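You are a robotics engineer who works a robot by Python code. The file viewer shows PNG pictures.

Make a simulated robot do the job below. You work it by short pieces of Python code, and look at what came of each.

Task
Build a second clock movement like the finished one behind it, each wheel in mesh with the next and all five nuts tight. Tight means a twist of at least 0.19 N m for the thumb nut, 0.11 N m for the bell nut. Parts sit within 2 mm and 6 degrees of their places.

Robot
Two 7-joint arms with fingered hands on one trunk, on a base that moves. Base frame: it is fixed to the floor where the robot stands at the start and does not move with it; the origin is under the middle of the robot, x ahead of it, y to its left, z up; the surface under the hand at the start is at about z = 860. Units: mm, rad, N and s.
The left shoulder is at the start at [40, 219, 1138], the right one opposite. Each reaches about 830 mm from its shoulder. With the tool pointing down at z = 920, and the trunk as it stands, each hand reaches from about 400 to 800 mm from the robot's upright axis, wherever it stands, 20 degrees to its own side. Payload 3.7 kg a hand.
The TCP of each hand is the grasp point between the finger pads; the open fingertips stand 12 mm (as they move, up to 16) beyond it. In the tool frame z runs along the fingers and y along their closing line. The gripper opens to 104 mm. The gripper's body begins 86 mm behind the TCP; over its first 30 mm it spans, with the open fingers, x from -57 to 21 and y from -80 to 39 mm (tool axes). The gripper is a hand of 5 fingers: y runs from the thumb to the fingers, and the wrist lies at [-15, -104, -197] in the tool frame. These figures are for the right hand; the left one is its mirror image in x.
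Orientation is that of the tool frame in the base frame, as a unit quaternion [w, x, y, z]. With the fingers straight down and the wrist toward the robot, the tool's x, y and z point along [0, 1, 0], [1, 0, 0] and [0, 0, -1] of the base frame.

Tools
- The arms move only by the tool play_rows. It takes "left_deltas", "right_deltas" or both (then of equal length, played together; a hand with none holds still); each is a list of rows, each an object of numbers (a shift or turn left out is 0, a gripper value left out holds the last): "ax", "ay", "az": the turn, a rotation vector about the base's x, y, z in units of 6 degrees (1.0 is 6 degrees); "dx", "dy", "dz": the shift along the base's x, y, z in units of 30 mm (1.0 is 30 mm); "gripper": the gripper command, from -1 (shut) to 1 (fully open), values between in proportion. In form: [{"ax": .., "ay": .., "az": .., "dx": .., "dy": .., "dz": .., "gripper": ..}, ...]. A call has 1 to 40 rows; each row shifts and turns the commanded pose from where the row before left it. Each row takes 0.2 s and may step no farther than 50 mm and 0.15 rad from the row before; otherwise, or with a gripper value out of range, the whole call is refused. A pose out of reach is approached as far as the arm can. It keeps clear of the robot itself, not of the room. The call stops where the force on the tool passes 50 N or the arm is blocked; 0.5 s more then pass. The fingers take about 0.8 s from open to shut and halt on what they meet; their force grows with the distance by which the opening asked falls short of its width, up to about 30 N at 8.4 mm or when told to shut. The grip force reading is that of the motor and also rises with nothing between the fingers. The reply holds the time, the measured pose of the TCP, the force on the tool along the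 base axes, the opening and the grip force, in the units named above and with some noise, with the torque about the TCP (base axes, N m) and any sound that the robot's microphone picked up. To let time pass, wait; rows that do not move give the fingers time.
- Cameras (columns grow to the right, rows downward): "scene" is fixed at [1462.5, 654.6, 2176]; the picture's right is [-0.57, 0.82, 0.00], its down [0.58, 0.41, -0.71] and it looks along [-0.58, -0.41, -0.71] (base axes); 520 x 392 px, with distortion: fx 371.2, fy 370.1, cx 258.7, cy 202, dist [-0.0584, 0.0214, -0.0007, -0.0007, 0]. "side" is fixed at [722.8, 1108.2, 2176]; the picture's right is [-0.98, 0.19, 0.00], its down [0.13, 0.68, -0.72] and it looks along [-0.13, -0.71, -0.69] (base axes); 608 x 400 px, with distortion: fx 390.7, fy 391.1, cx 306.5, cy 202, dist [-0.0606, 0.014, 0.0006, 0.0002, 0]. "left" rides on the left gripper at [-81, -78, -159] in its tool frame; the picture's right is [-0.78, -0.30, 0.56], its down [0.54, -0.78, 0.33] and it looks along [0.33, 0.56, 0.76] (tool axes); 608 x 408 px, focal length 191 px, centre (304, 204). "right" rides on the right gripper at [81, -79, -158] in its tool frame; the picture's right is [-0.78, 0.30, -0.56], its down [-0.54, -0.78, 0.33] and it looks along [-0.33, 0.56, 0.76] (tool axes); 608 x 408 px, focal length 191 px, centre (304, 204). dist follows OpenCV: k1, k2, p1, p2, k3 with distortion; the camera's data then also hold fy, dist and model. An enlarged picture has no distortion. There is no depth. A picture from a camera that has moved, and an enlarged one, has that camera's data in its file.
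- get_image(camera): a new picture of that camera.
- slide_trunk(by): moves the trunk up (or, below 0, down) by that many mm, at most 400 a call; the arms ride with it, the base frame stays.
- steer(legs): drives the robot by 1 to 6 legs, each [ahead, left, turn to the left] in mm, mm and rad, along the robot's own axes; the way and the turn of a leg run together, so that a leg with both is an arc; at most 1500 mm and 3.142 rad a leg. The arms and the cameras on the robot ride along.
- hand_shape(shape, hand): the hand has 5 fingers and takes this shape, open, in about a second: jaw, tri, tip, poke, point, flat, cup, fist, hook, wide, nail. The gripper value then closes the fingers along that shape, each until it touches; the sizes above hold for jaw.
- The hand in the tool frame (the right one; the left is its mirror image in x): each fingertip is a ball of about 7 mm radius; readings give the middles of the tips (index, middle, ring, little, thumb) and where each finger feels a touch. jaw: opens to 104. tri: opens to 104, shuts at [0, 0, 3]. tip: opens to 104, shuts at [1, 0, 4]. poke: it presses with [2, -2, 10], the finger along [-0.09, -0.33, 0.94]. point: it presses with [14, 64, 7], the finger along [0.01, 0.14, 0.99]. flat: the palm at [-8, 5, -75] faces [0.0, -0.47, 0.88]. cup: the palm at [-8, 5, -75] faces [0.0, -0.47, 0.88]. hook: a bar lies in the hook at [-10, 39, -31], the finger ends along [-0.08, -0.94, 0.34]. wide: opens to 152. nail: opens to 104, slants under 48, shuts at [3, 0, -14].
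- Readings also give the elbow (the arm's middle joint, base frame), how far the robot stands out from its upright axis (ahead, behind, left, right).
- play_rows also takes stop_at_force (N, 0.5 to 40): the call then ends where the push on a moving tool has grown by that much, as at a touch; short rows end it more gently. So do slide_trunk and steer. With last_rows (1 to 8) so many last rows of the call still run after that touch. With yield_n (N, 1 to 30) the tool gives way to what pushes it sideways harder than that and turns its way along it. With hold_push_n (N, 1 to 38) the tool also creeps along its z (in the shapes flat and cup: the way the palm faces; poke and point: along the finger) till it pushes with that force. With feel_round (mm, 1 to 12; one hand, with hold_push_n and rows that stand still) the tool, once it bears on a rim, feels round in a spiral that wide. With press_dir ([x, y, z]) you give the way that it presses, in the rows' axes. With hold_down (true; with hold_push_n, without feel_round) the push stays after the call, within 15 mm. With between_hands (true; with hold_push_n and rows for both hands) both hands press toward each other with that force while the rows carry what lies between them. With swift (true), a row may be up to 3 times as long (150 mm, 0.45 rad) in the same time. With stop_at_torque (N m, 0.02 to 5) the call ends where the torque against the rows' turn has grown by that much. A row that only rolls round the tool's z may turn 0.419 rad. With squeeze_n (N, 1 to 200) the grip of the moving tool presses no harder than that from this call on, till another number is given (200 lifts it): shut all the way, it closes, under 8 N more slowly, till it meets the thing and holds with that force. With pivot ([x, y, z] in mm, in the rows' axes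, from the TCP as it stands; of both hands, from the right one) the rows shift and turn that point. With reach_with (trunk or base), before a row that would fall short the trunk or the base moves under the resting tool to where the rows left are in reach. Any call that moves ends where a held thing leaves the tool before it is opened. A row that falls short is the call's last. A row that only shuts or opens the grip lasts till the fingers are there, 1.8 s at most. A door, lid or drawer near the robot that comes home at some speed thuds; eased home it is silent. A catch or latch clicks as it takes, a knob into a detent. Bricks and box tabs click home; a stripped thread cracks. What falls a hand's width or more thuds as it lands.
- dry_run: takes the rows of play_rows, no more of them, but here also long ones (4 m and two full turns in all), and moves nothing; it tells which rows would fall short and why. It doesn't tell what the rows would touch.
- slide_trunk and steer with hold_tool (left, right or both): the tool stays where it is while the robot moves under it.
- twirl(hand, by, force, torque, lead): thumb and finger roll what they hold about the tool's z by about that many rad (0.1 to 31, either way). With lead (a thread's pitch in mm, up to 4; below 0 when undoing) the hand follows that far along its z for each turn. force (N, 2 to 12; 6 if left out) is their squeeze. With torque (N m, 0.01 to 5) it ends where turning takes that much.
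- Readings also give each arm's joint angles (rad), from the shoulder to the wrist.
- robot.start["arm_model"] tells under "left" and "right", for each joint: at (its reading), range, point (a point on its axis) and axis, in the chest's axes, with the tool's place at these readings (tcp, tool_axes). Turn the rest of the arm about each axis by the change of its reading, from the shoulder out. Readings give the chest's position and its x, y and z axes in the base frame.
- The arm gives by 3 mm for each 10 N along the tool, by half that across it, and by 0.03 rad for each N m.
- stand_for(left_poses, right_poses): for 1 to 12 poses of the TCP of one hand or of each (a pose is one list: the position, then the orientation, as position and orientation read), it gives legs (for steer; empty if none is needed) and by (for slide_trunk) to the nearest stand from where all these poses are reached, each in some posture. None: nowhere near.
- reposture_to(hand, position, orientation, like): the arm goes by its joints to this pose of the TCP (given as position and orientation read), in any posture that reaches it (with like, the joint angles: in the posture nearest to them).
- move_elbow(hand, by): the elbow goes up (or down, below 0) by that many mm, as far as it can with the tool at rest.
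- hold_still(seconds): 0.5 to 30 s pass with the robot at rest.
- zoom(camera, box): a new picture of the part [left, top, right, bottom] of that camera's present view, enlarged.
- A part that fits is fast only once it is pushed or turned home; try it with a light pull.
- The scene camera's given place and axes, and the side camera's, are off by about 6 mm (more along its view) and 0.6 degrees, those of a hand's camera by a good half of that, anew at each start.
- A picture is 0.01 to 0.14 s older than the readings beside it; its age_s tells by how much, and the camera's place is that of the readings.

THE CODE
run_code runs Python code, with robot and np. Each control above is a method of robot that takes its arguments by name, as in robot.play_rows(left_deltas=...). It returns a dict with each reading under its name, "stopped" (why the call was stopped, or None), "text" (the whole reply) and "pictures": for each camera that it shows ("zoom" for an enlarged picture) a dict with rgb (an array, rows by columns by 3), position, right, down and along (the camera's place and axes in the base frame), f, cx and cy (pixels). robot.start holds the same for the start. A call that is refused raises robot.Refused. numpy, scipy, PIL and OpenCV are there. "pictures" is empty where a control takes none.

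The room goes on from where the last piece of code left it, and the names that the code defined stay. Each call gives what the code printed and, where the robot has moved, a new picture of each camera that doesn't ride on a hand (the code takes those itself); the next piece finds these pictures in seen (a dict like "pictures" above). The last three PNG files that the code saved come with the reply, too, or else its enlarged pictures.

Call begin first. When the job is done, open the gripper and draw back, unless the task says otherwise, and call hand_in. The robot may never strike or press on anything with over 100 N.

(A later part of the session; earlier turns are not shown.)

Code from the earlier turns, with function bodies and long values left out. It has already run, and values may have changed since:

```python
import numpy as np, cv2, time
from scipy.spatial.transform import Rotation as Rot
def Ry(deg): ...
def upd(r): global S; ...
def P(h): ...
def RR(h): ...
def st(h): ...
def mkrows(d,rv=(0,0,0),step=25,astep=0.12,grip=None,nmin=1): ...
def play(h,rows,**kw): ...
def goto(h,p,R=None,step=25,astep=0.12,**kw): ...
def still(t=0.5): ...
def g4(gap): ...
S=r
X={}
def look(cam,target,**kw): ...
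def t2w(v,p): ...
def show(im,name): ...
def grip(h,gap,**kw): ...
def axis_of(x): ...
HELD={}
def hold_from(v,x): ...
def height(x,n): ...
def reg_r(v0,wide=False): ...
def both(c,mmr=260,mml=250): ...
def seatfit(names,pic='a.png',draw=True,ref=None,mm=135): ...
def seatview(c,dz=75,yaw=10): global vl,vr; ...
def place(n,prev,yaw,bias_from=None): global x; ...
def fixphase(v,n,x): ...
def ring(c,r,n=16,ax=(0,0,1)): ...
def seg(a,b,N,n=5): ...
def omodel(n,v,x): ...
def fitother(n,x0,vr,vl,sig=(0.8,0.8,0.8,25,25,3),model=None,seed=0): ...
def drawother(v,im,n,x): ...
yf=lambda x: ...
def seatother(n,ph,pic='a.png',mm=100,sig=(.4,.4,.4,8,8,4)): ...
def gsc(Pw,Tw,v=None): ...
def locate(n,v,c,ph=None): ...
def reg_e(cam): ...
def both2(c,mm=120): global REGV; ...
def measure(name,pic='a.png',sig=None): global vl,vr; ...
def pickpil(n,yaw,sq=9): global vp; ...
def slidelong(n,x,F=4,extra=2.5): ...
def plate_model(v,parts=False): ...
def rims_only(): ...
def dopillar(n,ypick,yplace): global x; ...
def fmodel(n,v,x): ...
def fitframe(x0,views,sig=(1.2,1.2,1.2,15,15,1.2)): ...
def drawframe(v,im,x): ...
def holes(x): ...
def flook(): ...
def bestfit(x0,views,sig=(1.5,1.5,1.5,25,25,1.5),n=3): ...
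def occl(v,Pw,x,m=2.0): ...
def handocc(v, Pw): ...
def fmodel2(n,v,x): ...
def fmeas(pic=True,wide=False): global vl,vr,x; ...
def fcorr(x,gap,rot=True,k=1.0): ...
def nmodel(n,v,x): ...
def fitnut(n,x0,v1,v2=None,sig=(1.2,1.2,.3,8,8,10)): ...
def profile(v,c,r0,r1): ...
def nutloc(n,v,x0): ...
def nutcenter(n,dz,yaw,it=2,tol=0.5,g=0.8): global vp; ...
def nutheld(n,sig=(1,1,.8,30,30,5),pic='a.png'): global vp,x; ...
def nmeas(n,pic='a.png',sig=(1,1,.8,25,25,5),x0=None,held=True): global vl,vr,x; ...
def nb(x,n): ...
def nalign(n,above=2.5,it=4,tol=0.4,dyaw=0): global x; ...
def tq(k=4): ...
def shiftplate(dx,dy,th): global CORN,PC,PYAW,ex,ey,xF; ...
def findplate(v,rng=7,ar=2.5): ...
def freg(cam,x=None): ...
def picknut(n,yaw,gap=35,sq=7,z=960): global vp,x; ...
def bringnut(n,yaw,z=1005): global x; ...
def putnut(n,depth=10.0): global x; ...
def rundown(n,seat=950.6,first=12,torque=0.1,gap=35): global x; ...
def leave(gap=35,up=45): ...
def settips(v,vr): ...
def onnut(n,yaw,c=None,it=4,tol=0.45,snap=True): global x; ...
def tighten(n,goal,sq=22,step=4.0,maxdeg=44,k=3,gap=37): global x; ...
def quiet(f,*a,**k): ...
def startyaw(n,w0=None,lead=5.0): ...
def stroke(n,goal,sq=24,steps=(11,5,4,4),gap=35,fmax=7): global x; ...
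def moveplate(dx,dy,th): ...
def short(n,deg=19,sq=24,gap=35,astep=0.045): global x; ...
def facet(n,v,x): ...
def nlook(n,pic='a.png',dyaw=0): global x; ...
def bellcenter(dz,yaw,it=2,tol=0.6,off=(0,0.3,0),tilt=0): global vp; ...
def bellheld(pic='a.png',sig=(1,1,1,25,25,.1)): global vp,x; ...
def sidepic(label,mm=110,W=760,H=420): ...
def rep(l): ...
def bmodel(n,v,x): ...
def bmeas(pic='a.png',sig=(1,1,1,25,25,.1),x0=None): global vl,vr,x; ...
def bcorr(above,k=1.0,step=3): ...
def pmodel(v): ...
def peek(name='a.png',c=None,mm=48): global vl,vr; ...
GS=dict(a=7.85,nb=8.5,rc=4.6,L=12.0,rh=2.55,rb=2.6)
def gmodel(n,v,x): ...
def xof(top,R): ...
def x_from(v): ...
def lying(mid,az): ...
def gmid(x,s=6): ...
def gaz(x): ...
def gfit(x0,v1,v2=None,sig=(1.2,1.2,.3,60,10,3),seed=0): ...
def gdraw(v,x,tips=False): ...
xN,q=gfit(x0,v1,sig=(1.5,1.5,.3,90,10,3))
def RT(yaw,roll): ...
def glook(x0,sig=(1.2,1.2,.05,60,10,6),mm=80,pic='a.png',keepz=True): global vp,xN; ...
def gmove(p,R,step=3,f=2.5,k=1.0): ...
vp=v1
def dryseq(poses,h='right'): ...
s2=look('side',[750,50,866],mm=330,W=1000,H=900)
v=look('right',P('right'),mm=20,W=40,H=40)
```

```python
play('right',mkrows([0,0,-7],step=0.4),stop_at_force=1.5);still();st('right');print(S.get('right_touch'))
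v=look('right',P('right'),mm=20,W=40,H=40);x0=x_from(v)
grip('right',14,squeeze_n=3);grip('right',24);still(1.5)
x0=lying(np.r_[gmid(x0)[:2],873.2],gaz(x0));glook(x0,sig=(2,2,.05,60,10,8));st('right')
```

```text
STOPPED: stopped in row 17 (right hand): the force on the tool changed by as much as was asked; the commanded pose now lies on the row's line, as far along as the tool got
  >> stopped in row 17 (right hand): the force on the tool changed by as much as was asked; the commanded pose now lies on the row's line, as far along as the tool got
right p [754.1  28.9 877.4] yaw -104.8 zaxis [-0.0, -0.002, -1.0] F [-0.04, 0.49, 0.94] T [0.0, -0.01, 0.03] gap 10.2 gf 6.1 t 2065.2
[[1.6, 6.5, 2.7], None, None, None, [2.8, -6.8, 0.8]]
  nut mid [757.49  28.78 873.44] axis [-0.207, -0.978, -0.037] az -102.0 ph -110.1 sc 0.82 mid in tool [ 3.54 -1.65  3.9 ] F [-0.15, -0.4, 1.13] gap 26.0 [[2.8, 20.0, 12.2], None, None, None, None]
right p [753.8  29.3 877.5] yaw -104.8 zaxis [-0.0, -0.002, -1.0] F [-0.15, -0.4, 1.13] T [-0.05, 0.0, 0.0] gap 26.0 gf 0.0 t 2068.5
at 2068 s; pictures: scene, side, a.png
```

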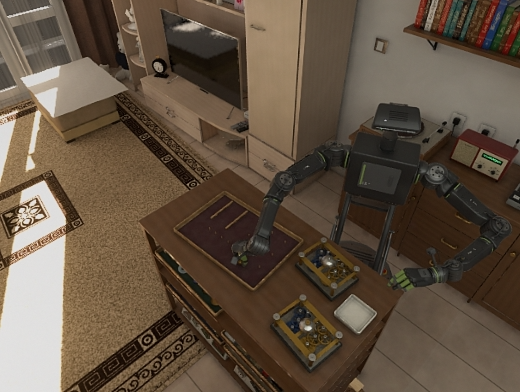

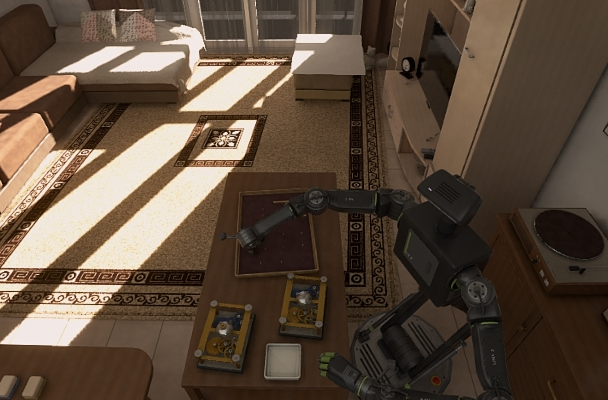

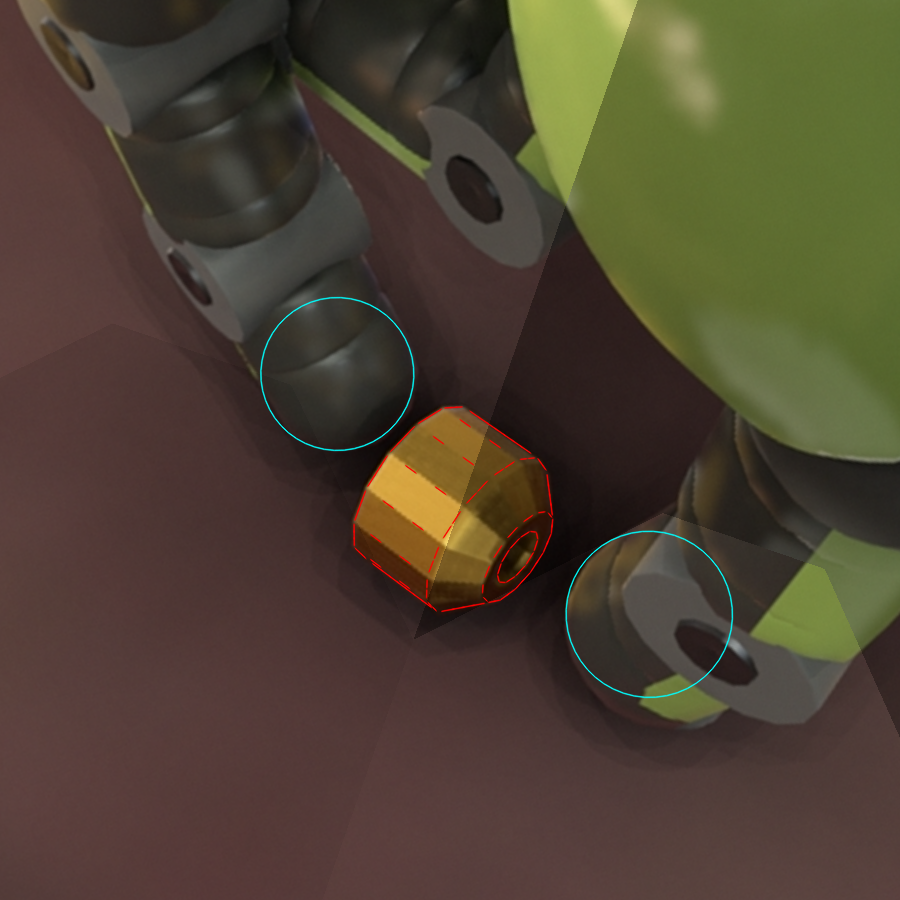

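```python
play('right',mkrows([0,0,14],step=2)+mkrows([0,0,26],step=6),stop_at_force=4)
grip('right',25)
m=gmid(xN);goto('right',m+[0,0,45],Ry(-12),step=10,astep=0.09);still();glook(xN,sig=(2,2,.05,60,10,8),pic='b.png')
Rp=RT(gaz(xN)+90,-35);gmove(gmid(xN)+[0,0,26],Rp,step=4);glook(xN,sig=(1.5,1.5,.05,40,10,8));st('right');print(S['right_joint angles'])
c=gmid(xN)+[0,-20,20];s1=look('scene',c,mm=160,W=700,H=700);s2=look('side',c,mm=160,W=700,H=700);show(np.hstack([s1['rgb'],s2['rgb']]),'c.png')
```

```text
nut mid [755.96  28.56 873.23] axis [-0.195, -0.981, -0.0] az -101.2 ph -108.2 sc 0.81 mid in tool [ 3.02 -2.21 45.26] F [0.05, 0.06, -0.33] gap 26.3 None
  move [ -1.99   1.27 -16.52] [ 594.   -122.72   12.42]
  nut mid [756.14  29.17 873.48] axis [-0.189, -0.981, -0.042] az -100.9 ph -107.9 sc 0.83 mid in tool [-15.63   1.65  23.78] F [-0.12, 0.02, -0.5] gap 26.3 None
right p [756.   29.3 900.4] yaw -11.3 zaxis [0.111, 0.56, -0.821] F [-0.12, 0.02, -0.5] T [-0.04, 0.03, -0.01] gap 26.3 gf 0.0 t 2080.3
[1.585, 1.304, -1.874, 1.358, -1.225, 0.454, -2.644]
at 2080 s; pictures: scene, side, b.png, a.png, c.png
```

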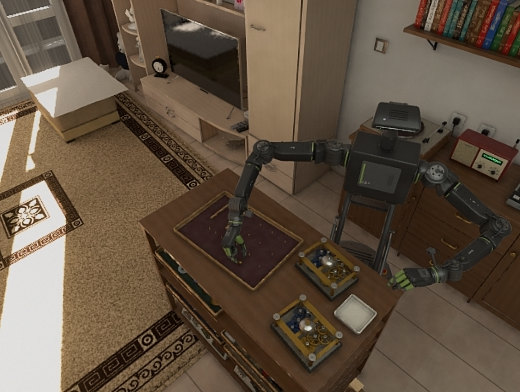

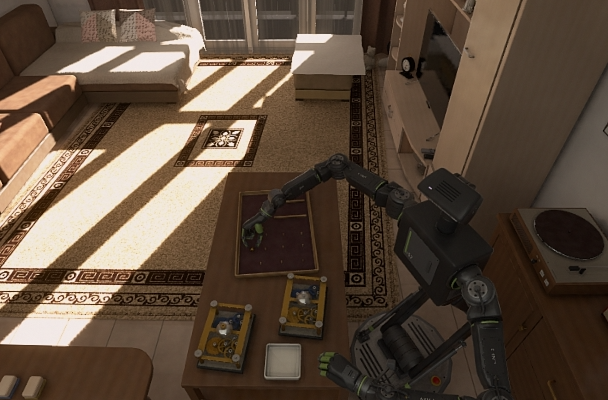

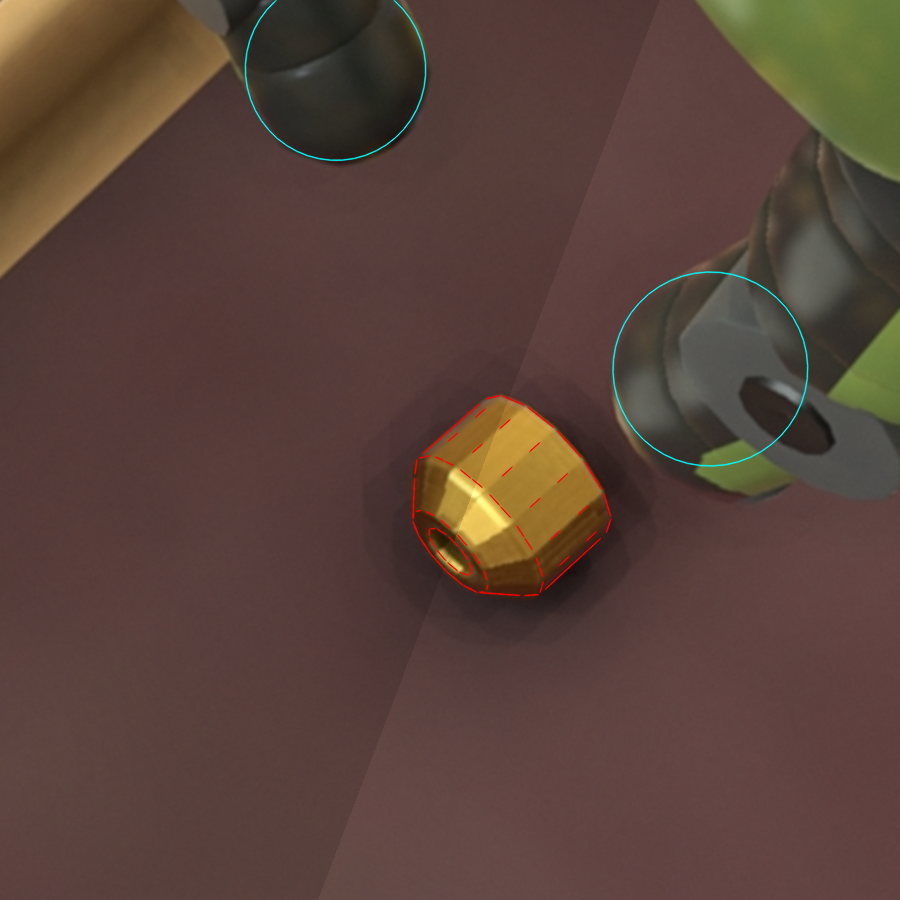

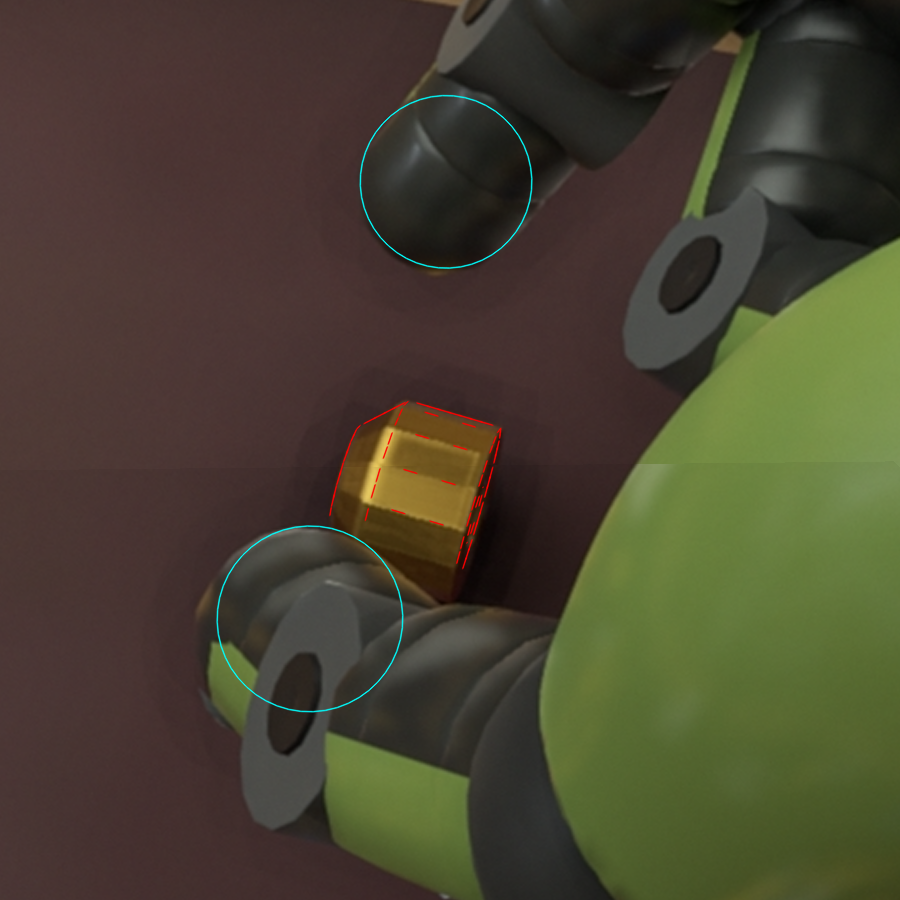

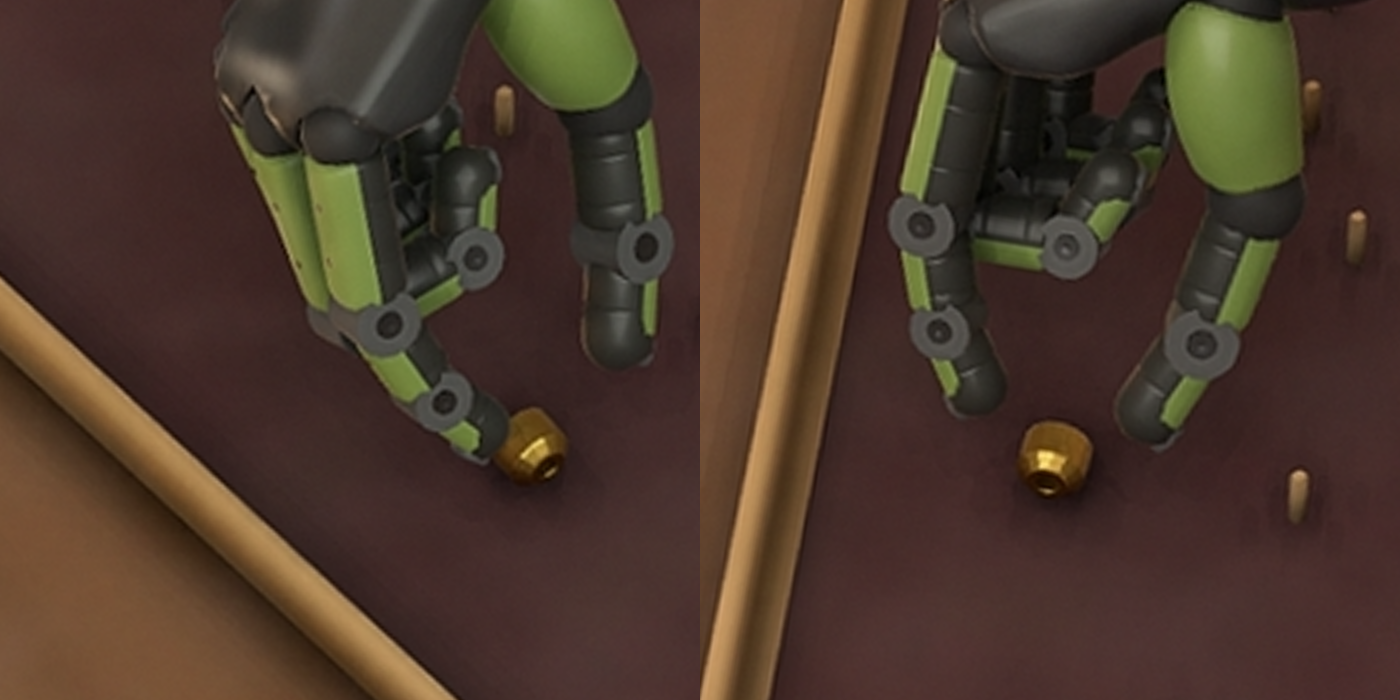

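```python
Rp=RT(gaz(xN)+90,-35)
gmove(gmid(xN,4.0)+[0,0,9],Rp,step=2.5);glook(xN,sig=(1,1,.05,40,10,6),pic='b.png')
t=gmid(xN,4.0);t[2]=873.3
gmove(t+[0,0,0.5],Rp,step=0.5,f=1.5);glook(xN,sig=(1,1,.05,40,10,6));st('right')
T=np.array(S['right_fingertips']);print('tips',t2w(vp,T[0]),t2w(vp,T[4]),'target',gmid(xN,4.0))
```

```text
move [  0.88  -3.95 -16.81] [0. 0. 0.]
  nut mid [756.65  29.93 873.29] axis [-0.191, -0.982, -0.009] az -101.0 ph -108.4 sc 0.77 mid in tool [-2.8   0.33 12.17] F [0.01, 0.2, -0.04] gap 26.3 None
  move [ 0.38  0.17 -8.36] [0. 0. 0.]
  nut mid [757.13  29.31 873.25] axis [-0.195, -0.981, -0.002] az -101.2 ph -108.5 sc 0.78 mid in tool [1.6  0.49 6.95] F [0.02, -0.16, 0.69] gap 25.3 [None, None, None, None, [-6.0, -21.6, 10.6]]
right p [754.8  25.1 878.2] yaw -11.3 zaxis [0.111, 0.56, -0.821] F [0.02, -0.16, 0.69] T [-0.01, 0.06, -0.01] gap 25.3 gf 0.1 t 2086.8
tips [775.1   23.23 875.04] [736.51  29.68 875.75] target [756.74  27.35 873.25]
at 2087 s; pictures: scene, side, b.png, a.png
```

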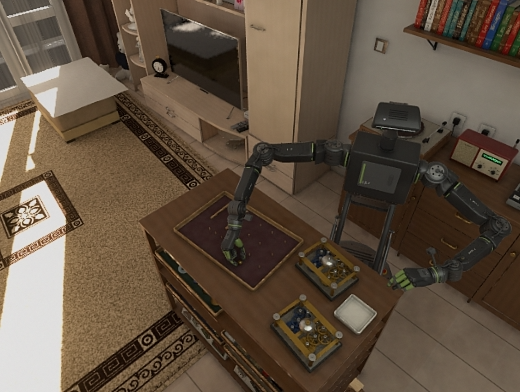

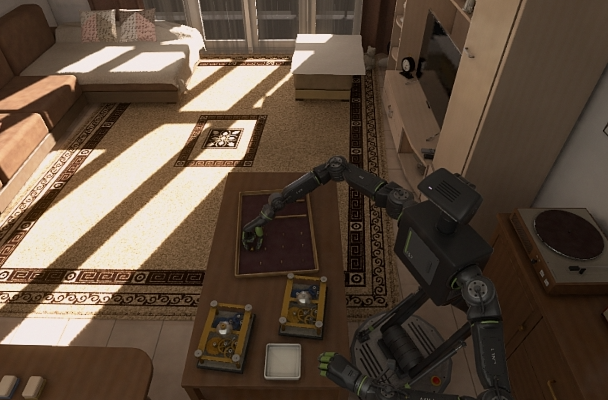

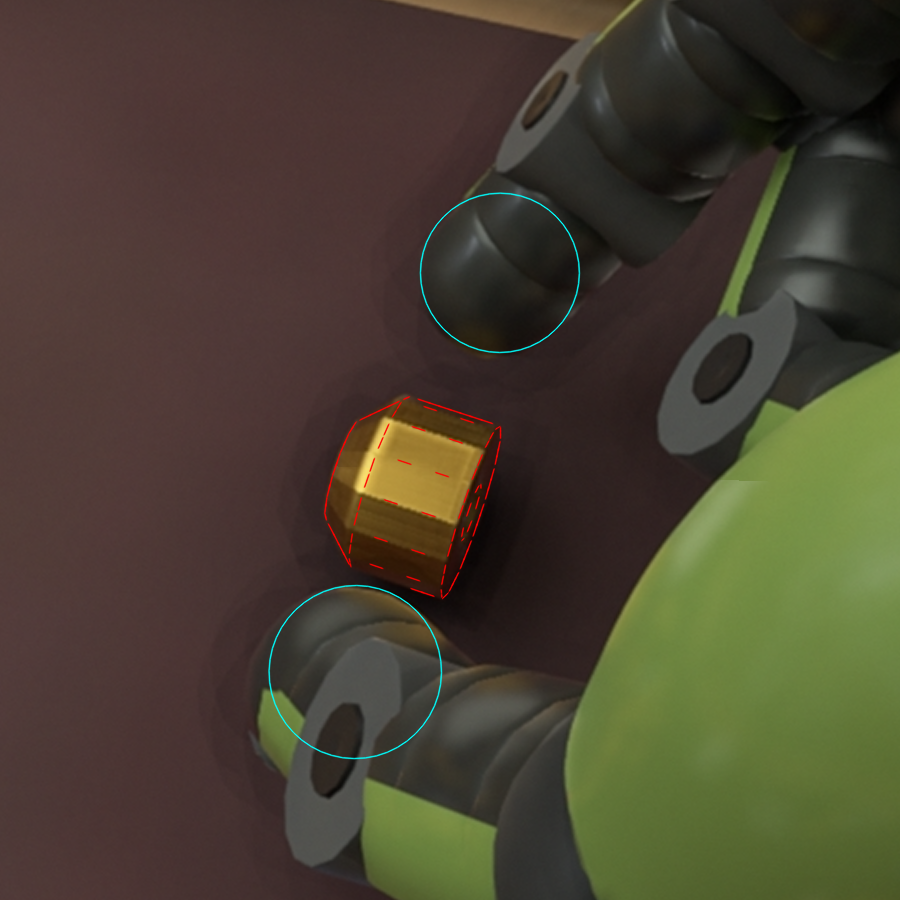

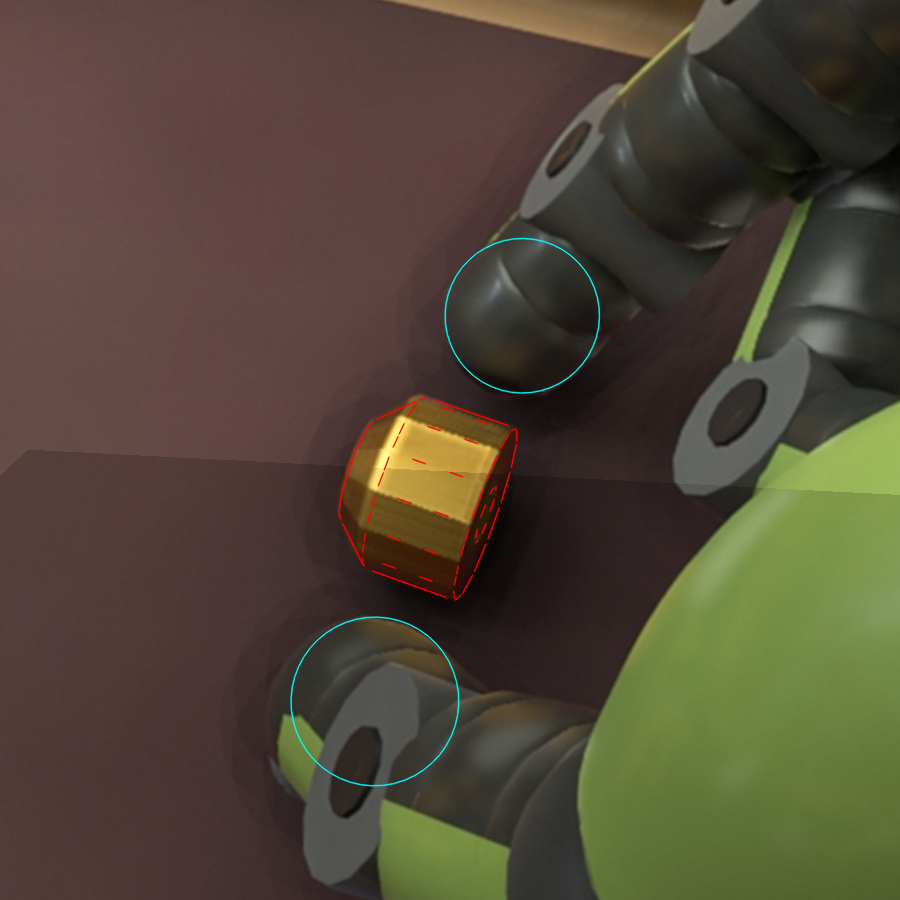

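```python
play('right',mkrows([0,0,1.0],step=.5)+mkrows([0.9,1.6,0],step=.5)+mkrows([0,0,-1.3],step=.4));still()
glook(xN,sig=(.6,.6,.05,30,10,4),pic='b.png');T=np.array(S['right_fingertips']);a=axis_of(xN)
print('tips',T[0],T[4],'from top face',[(xN[:3]-t2w(vp,T[i]))@a for i in(0,4)],'z',[t2w(vp,T[i])[2] for i in(0,4)])
dd=np.array([(xN[:3]-t2w(vp,T[i]))@a for i in(0,4)])
if 3.0<dd.mean()<5.8:
    hold_from(vp,xN);grip('right',0,squeeze_n=6);still(0.8);st('right');print(S.get('right_touch'),S['right_fingertips'])
    play('right',mkrows([0,0,7],step=0.8),stop_at_force=4);still()
    v=look('right',P('right'),mm=20,W=40,H=40);glook(x_from(v),sig=(1,1,.5,60,60,8));st('right')
```

```text
nut mid [756.29  30.13 873.29] axis [-0.198, -0.98, -0.006] az -101.4 ph -108.3 sc 0.79 mid in tool [ 0.24 -0.53  5.11] F [-0.28, -0.92, 2.41] gap 24.4 [None, None, None, None, [-4.4, -21.7, 12.2]]
tips [ 0.6 19.3  4.1] [  0.  -19.8   2.8] from top face [np.float64(5.751295967585977), np.float64(4.462741848155188)] z [np.float64(874.2579005447099), np.float64(875.1031621137815)]
right p [755.9  26.5 877.1] yaw -11.3 zaxis [0.108, 0.56, -0.821] F [-0.28, 0.23, 1.0] T [0.01, 0.01, -0.01] gap 10.7 gf 3.0 t 2091.7
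[[-0.3, 7.8, 5.0], None, None, None, [0.7, -8.0, 4.8]] [[0.1, 12.4, 4.1], [-8.3, -2.9, -52.9], [-24.8, -6.7, -60.9], [-36.5, -8.2, -66.0], [0.7, -13.5, 3.0]]
  nut mid [756.44  30.04 882.96] axis [-0.182, -0.983, -0.001] az -100.5 ph -103.1 sc 0.81 mid in tool [ 0.77 -1.97  3.15] F [0.07, 0.0, -0.1] gap 10.6 [[-0.7, 7.9, 5.2], None, None, None, [0.2, -7.4, 4.2]]
right p [757.5  26.5 884.1] yaw -11.3 zaxis [0.108, 0.56, -0.821] F [0.07, 0.0, -0.1] T [0.0, 0.0, 0.02] gap 10.6 gf 3.3 t 2094.1
at 2094 s; pictures: scene, side, b.png, a.png
```

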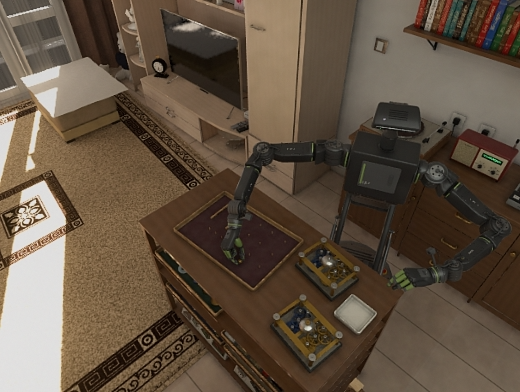

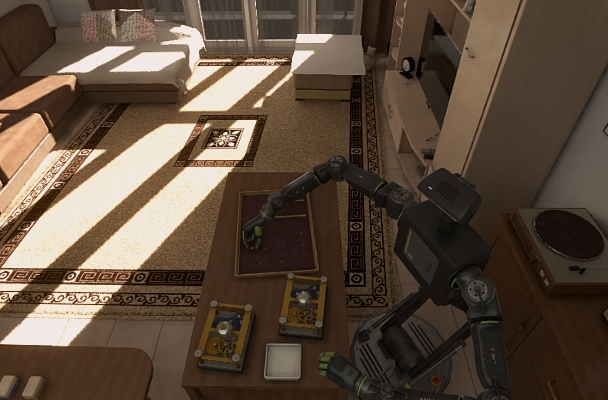

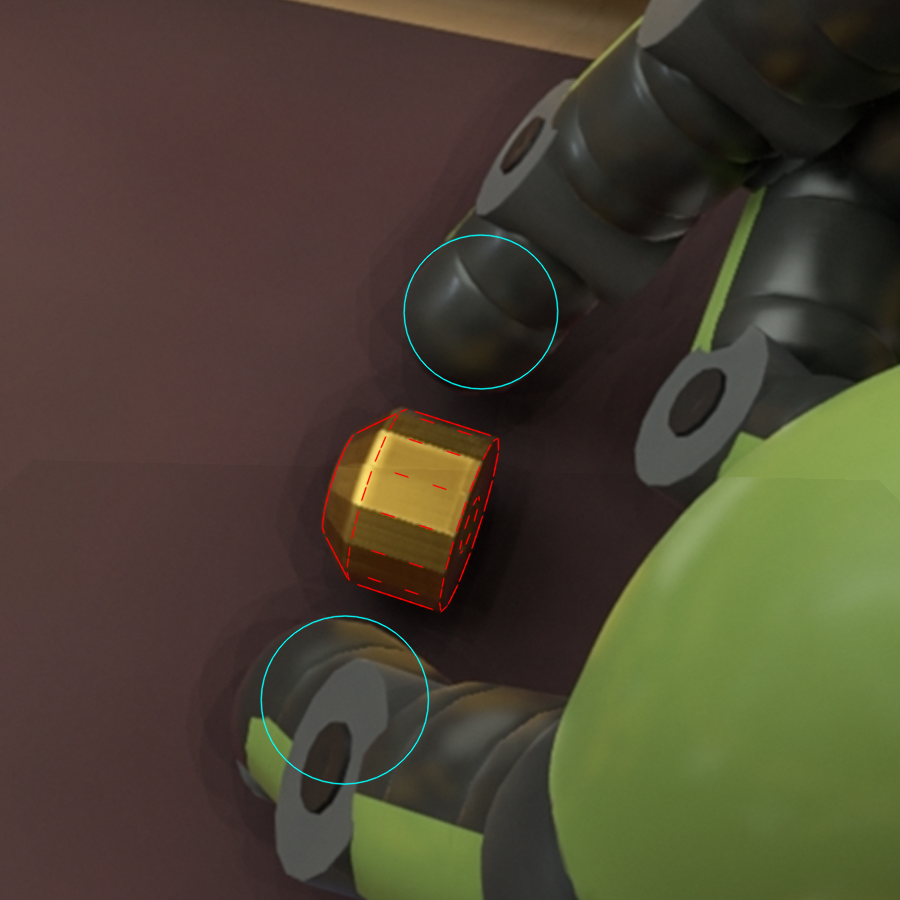

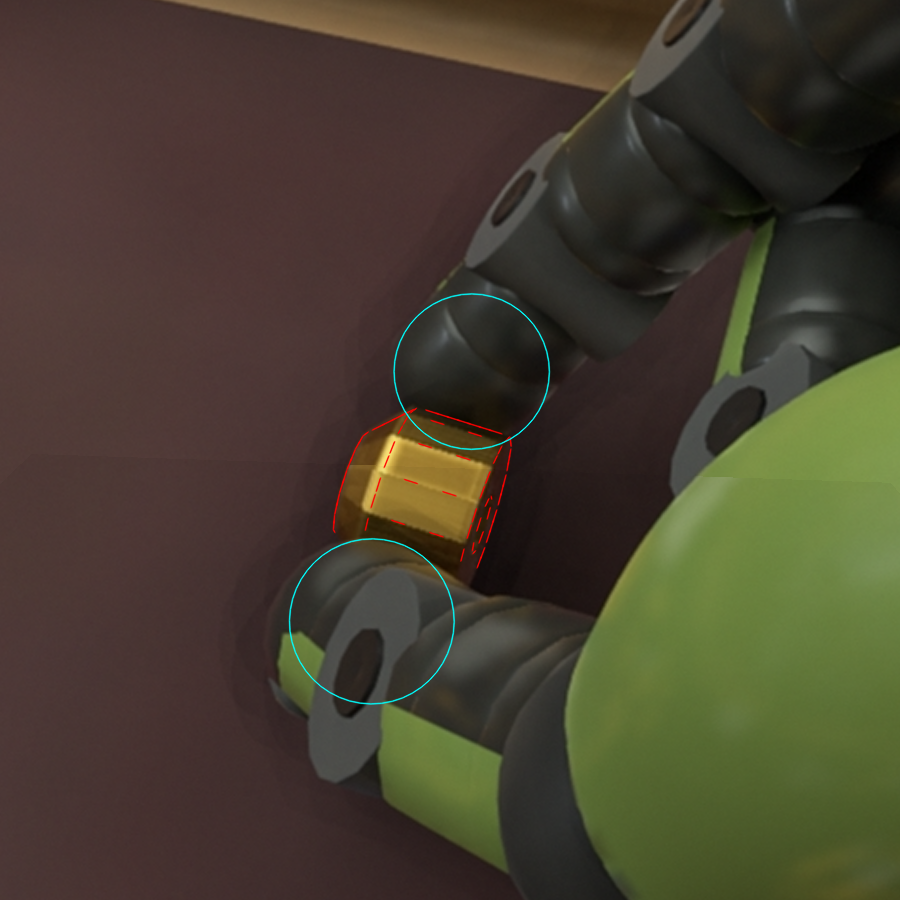

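```python
hold_from(vp,xN);HELD['c']=HELD['c']+[-1.0,1.0,1.9]
play('right',mkrows([0,0,16],step=2),stop_at_force=4)
print(dryseq([([755,25,902],RT(-20,53)),([755,25,875],RT(-20,53))]))
goto('right',[755,25,900],RT(-20,53),step=5,astep=0.05,stop_at_force=5);still();st('right');print(S['right_elbow'],S['right_joint angles'])
v=look('right',P('right'),mm=20,W=40,H=40);glook(x_from(v),sig=(1,1,1,60,60,8));print(vp['position'])
c=P('right')+[0,80,20];s1=look('scene',c,mm=420,W=700,H=700);s2=look('side',c,mm=420,W=700,H=700);show(np.hstack([s1['rgb'],s2['rgb']]),'c.png')
```

```text
('every row is in reach', [4, 5])
right p [753.   28.3 900.3] yaw -20.3 zaxis [-0.27, -0.749, -0.604] F [-0.22, -0.38, -0.21] T [-0.02, 0.0, -0.03] gap 11.1 gf 2.8 t 2103.3
[485.3, 51.0, 1155.5] [1.66, 0.569, -2.178, 1.11, -2.232, 1.571, -2.182]
  nut mid [750.21  20.84 897.38] axis [-0.005, -0.035, 0.999] az -97.6 ph -111.2 sc 0.86 mid in tool [-0.29 -1.33  5.51] F [-0.22, -0.38, -0.21] gap 11.1 [[0.1, 8.5, 4.5], None, None, None, [-0.1, -7.8, 4.3]]
[743.03 216.12 933.09]
at 2103 s; pictures: scene, side, a.png, c.png
```

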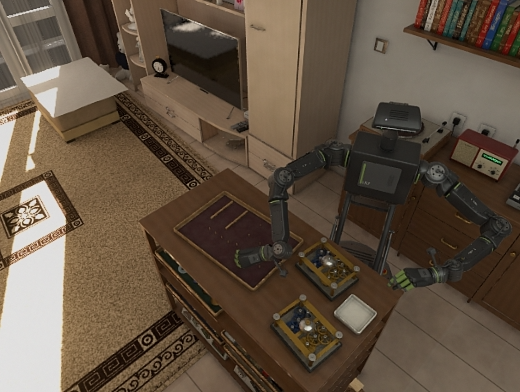

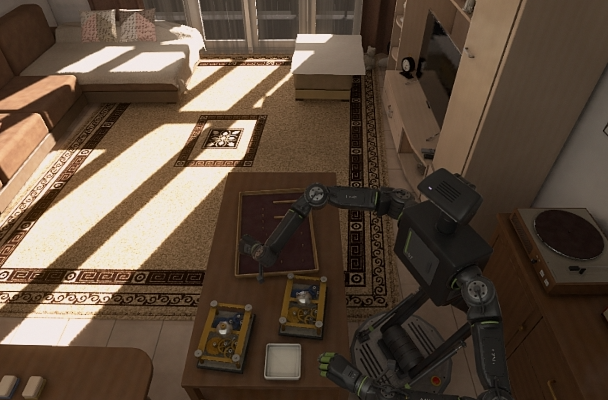

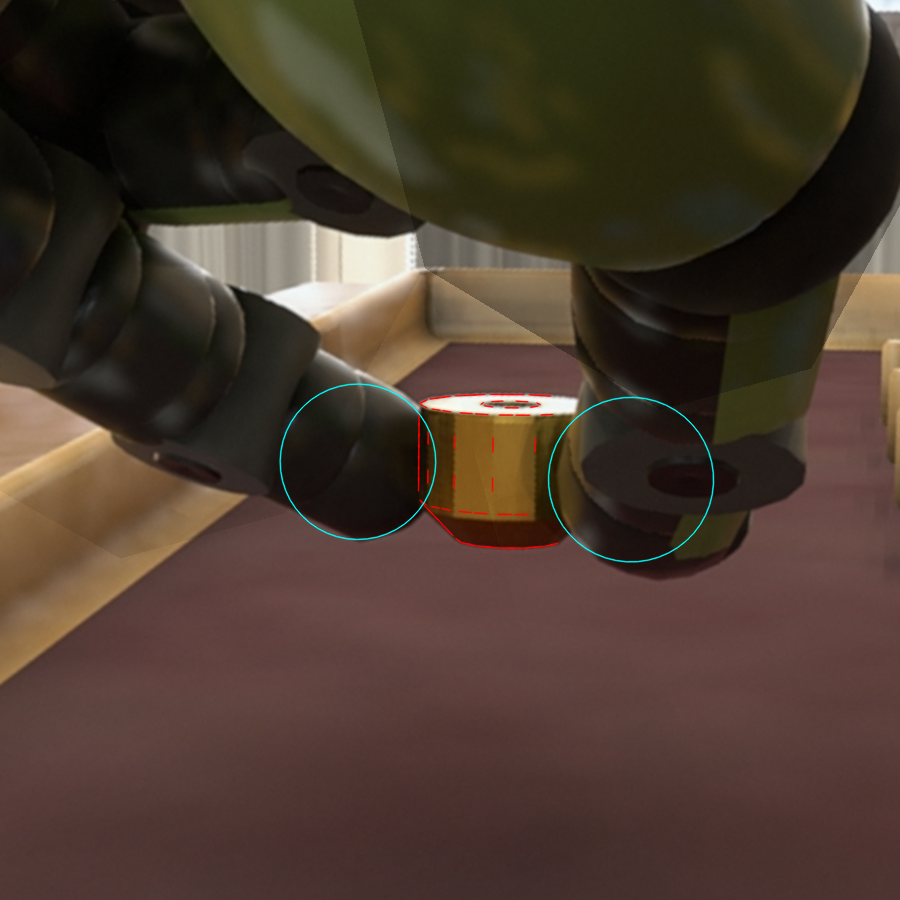

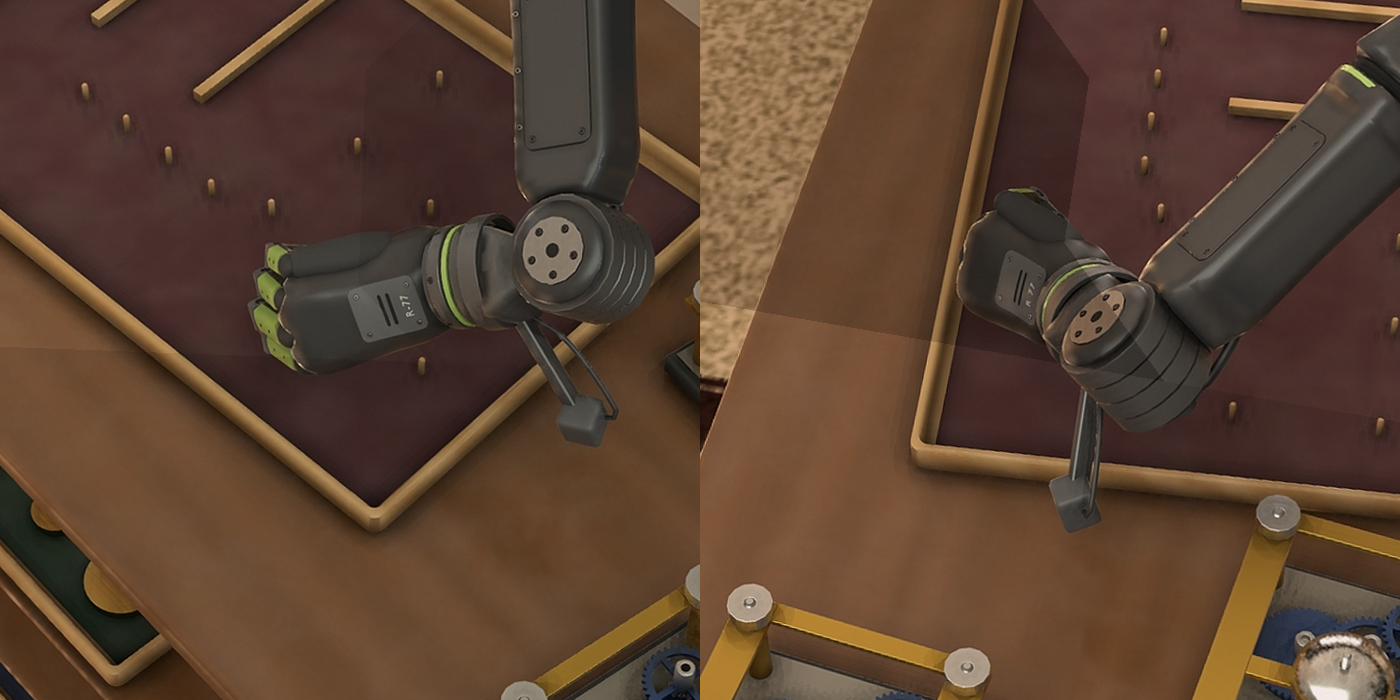

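```python
hold_from(vp,xN)
play('right',mkrows([0,0,-18],step=2),stop_at_force=2)
play('right',mkrows([0,0,-9],step=0.4),stop_at_force=1.5);still();st('right')
v=look('right',P('right'),mm=20,W=40,H=40);glook(x_from(v),sig=(.7,.7,.7,40,40,5));print('bottom',gmid(xN,12))
```

```text
STOPPED: stopped in row 21 (right hand): the force on the tool changed by as much as was asked; the commanded pose now lies on the row's line, as far along as the tool got
  >> stopped in row 21 (right hand): the force on the tool changed by as much as was asked; the commanded pose now lies on the row's line, as far along as the tool got
right p [753.6  26.8 875.2] yaw -20.3 zaxis [-0.27, -0.749, -0.604] F [-0.04, -0.47, 0.52] T [-0.01, 0.01, -0.02] gap 11.1 gf 3.1 t 2111.3
  nut mid [750.41  20.68 872.67] axis [0.02, -0.043, 0.999] az -64.8 ph -110.7 sc 0.83 mid in tool [-0.13 -1.76  4.55] F [-0.04, -0.47, 0.52] gap 11.1 [[0.1, 8.3, 4.9], None, None, None, [0.9, -11.0, 6.1]]
bottom [750.28  20.93 866.68]
at 2111 s; pictures: scene, side, a.png
```

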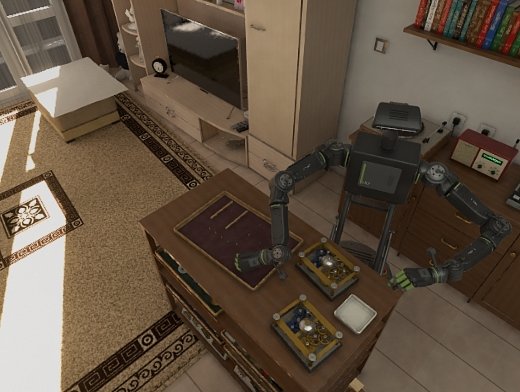

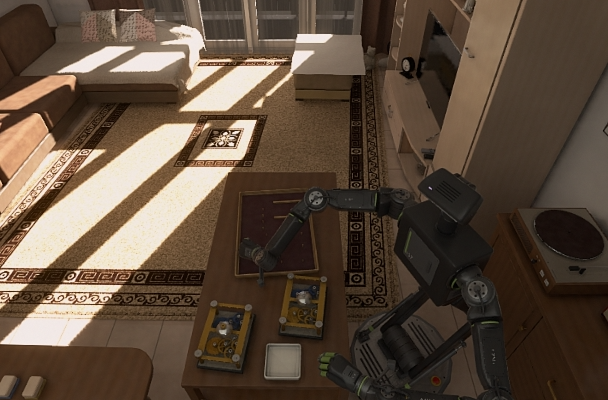

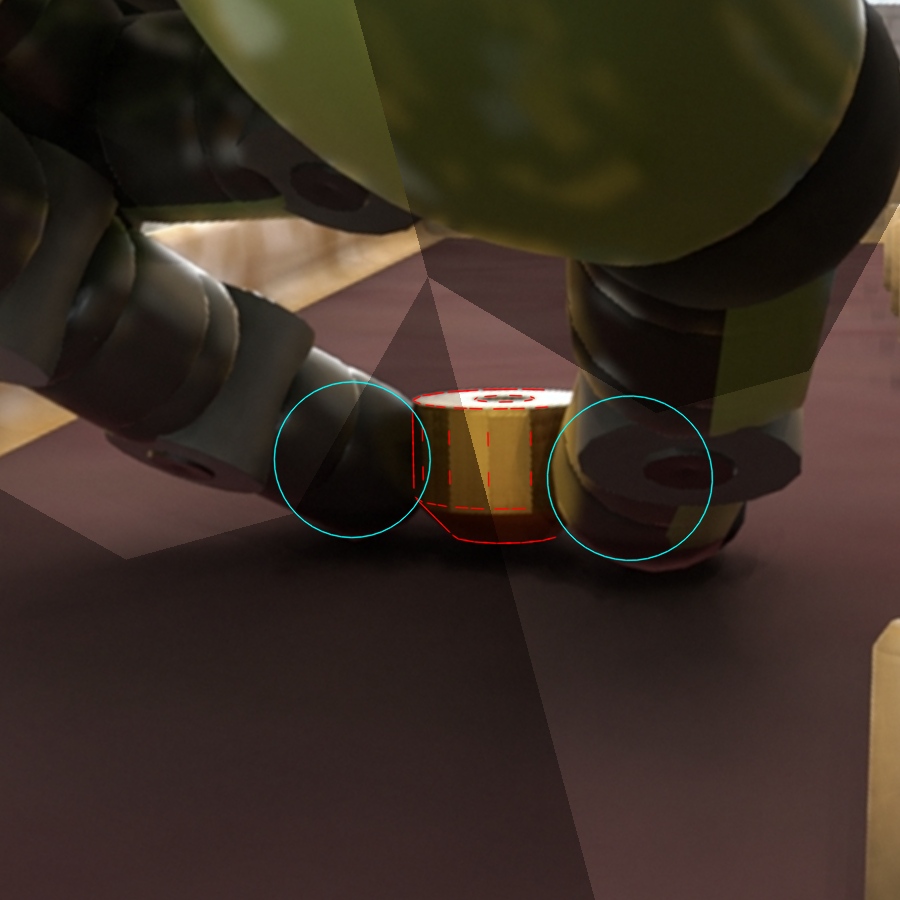

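```python
play('right',[{'gripper':g4(g)} for g in (11,13,15,17,19,22,26,28)]);still(1.0);st('right')
x0=xN.copy();x0[2]=877.3;x0[3:5]=0;glook(x0,sig=(1.5,1.5,.7,30,30,8));print('bottom',gmid(xN,12))
```

```text
right p [753.8  26.7 875. ] yaw -20.3 zaxis [-0.27, -0.749, -0.604] F [-0.03, -0.08, -0.41] T [-0.02, -0.03, -0.01] gap 26.1 gf 0.1 t 2115.0
  nut mid [750.47  20.92 871.2 ] axis [0.001, 0.013, 1.0] az 87.2 ph -108.9 sc 0.88 mid in tool [ 1.08 -1.92  5.08] F [-0.03, -0.08, -0.41] gap 26.1 None
bottom [750.46  20.84 865.2 ]
at 2115 s; pictures: scene, side, a.png
```

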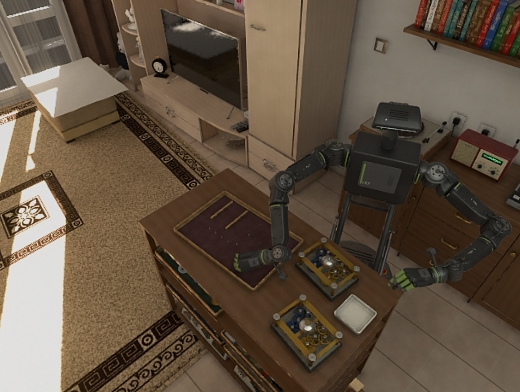

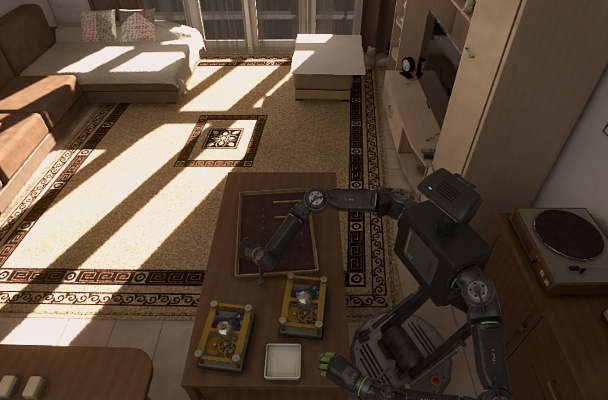

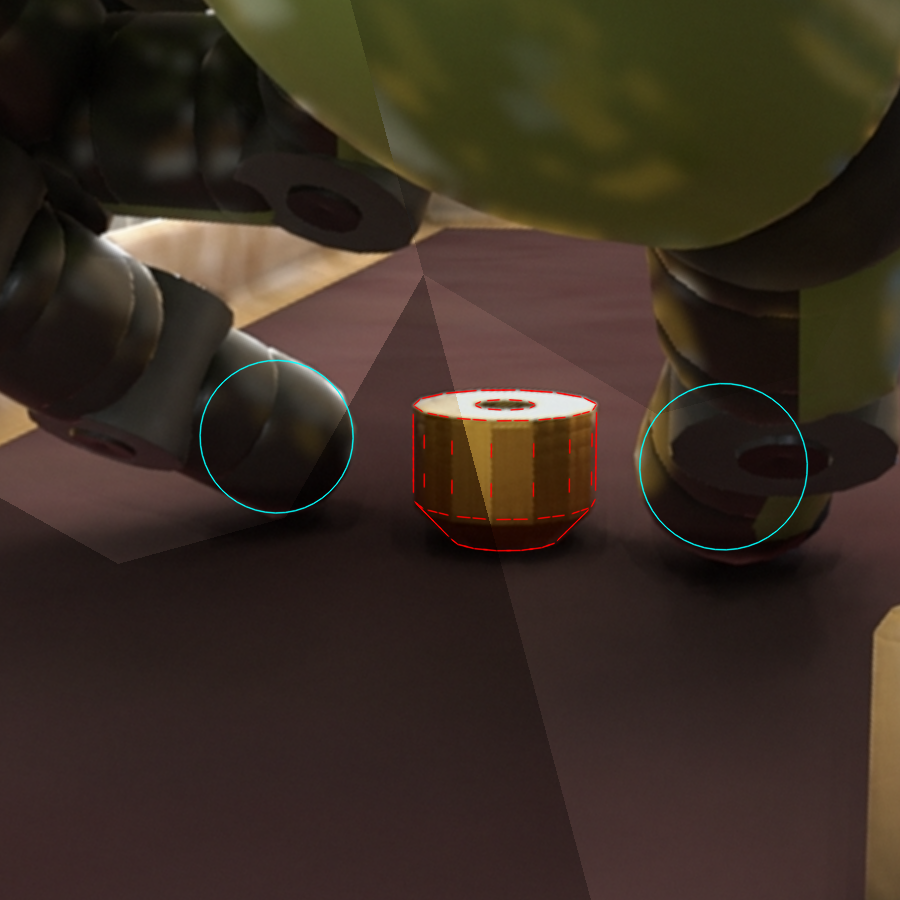

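```python
GS['nb']=8.9;X['bellnut']=np.r_[xN[:2],877.3]
play('right',mkrows([0,0,16],step=1.5)+mkrows([0,0,34],step=6),stop_at_force=4)
goto('right',[750,21,935],Ry(-5),step=8,astep=0.08)
upd(robot.hand_shape(shape='tri',hand='right'))
for g in(40,26,16,10):
    grip('right',g);still();print(g,S['right_finger_gap'],S['right_fingertips'])
grip('right',26);still()
glook(xN,sig=(1.5,1.5,.05,5,5,8),mm=130);st('right')
```

```text
40 41.2 [[8.3, 28.0, 3.6], [-8.6, 26.6, 4.6], [-25.5, -7.6, -55.5], [-35.7, -8.1, -61.8], [-0.8, -28.2, 3.0]]
26 25.2 [[9.5, 20.6, 4.1], [-9.3, 19.9, 3.7], [-24.9, -7.4, -55.4], [-35.7, -8.1, -61.8], [-0.9, -21.1, 2.7]]
16 15.4 [[9.3, 14.6, 4.1], [-8.6, 14.8, 4.0], [-25.0, -7.2, -55.3], [-37.3, -8.1, -62.3], [-0.2, -16.2, 2.9]]
10 10.4 [[8.6, 12.0, 3.7], [-8.7, 12.5, 4.3], [-25.0, -7.2, -55.3], [-35.7, -8.1, -62.1], [-0.2, -13.1, 2.9]]
  nut mid [749.57  22.6  871.21] axis [-0.022, 0.031, 0.999] az 125.3 ph -108.7 sc 0.89 mid in tool [ 2.73  2.43 62.11] F [-0.29, -0.06, 0.05] gap 26.1 None
right p [748.6  20.  933.3] yaw -4.9 zaxis [0.001, -0.004, -1.0] F [-0.29, -0.06, 0.05] T [0.01, -0.02, -0.01] gap 26.1 gf 0.0 t 2131.8
at 2132 s; pictures: scene, side, a.png
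```

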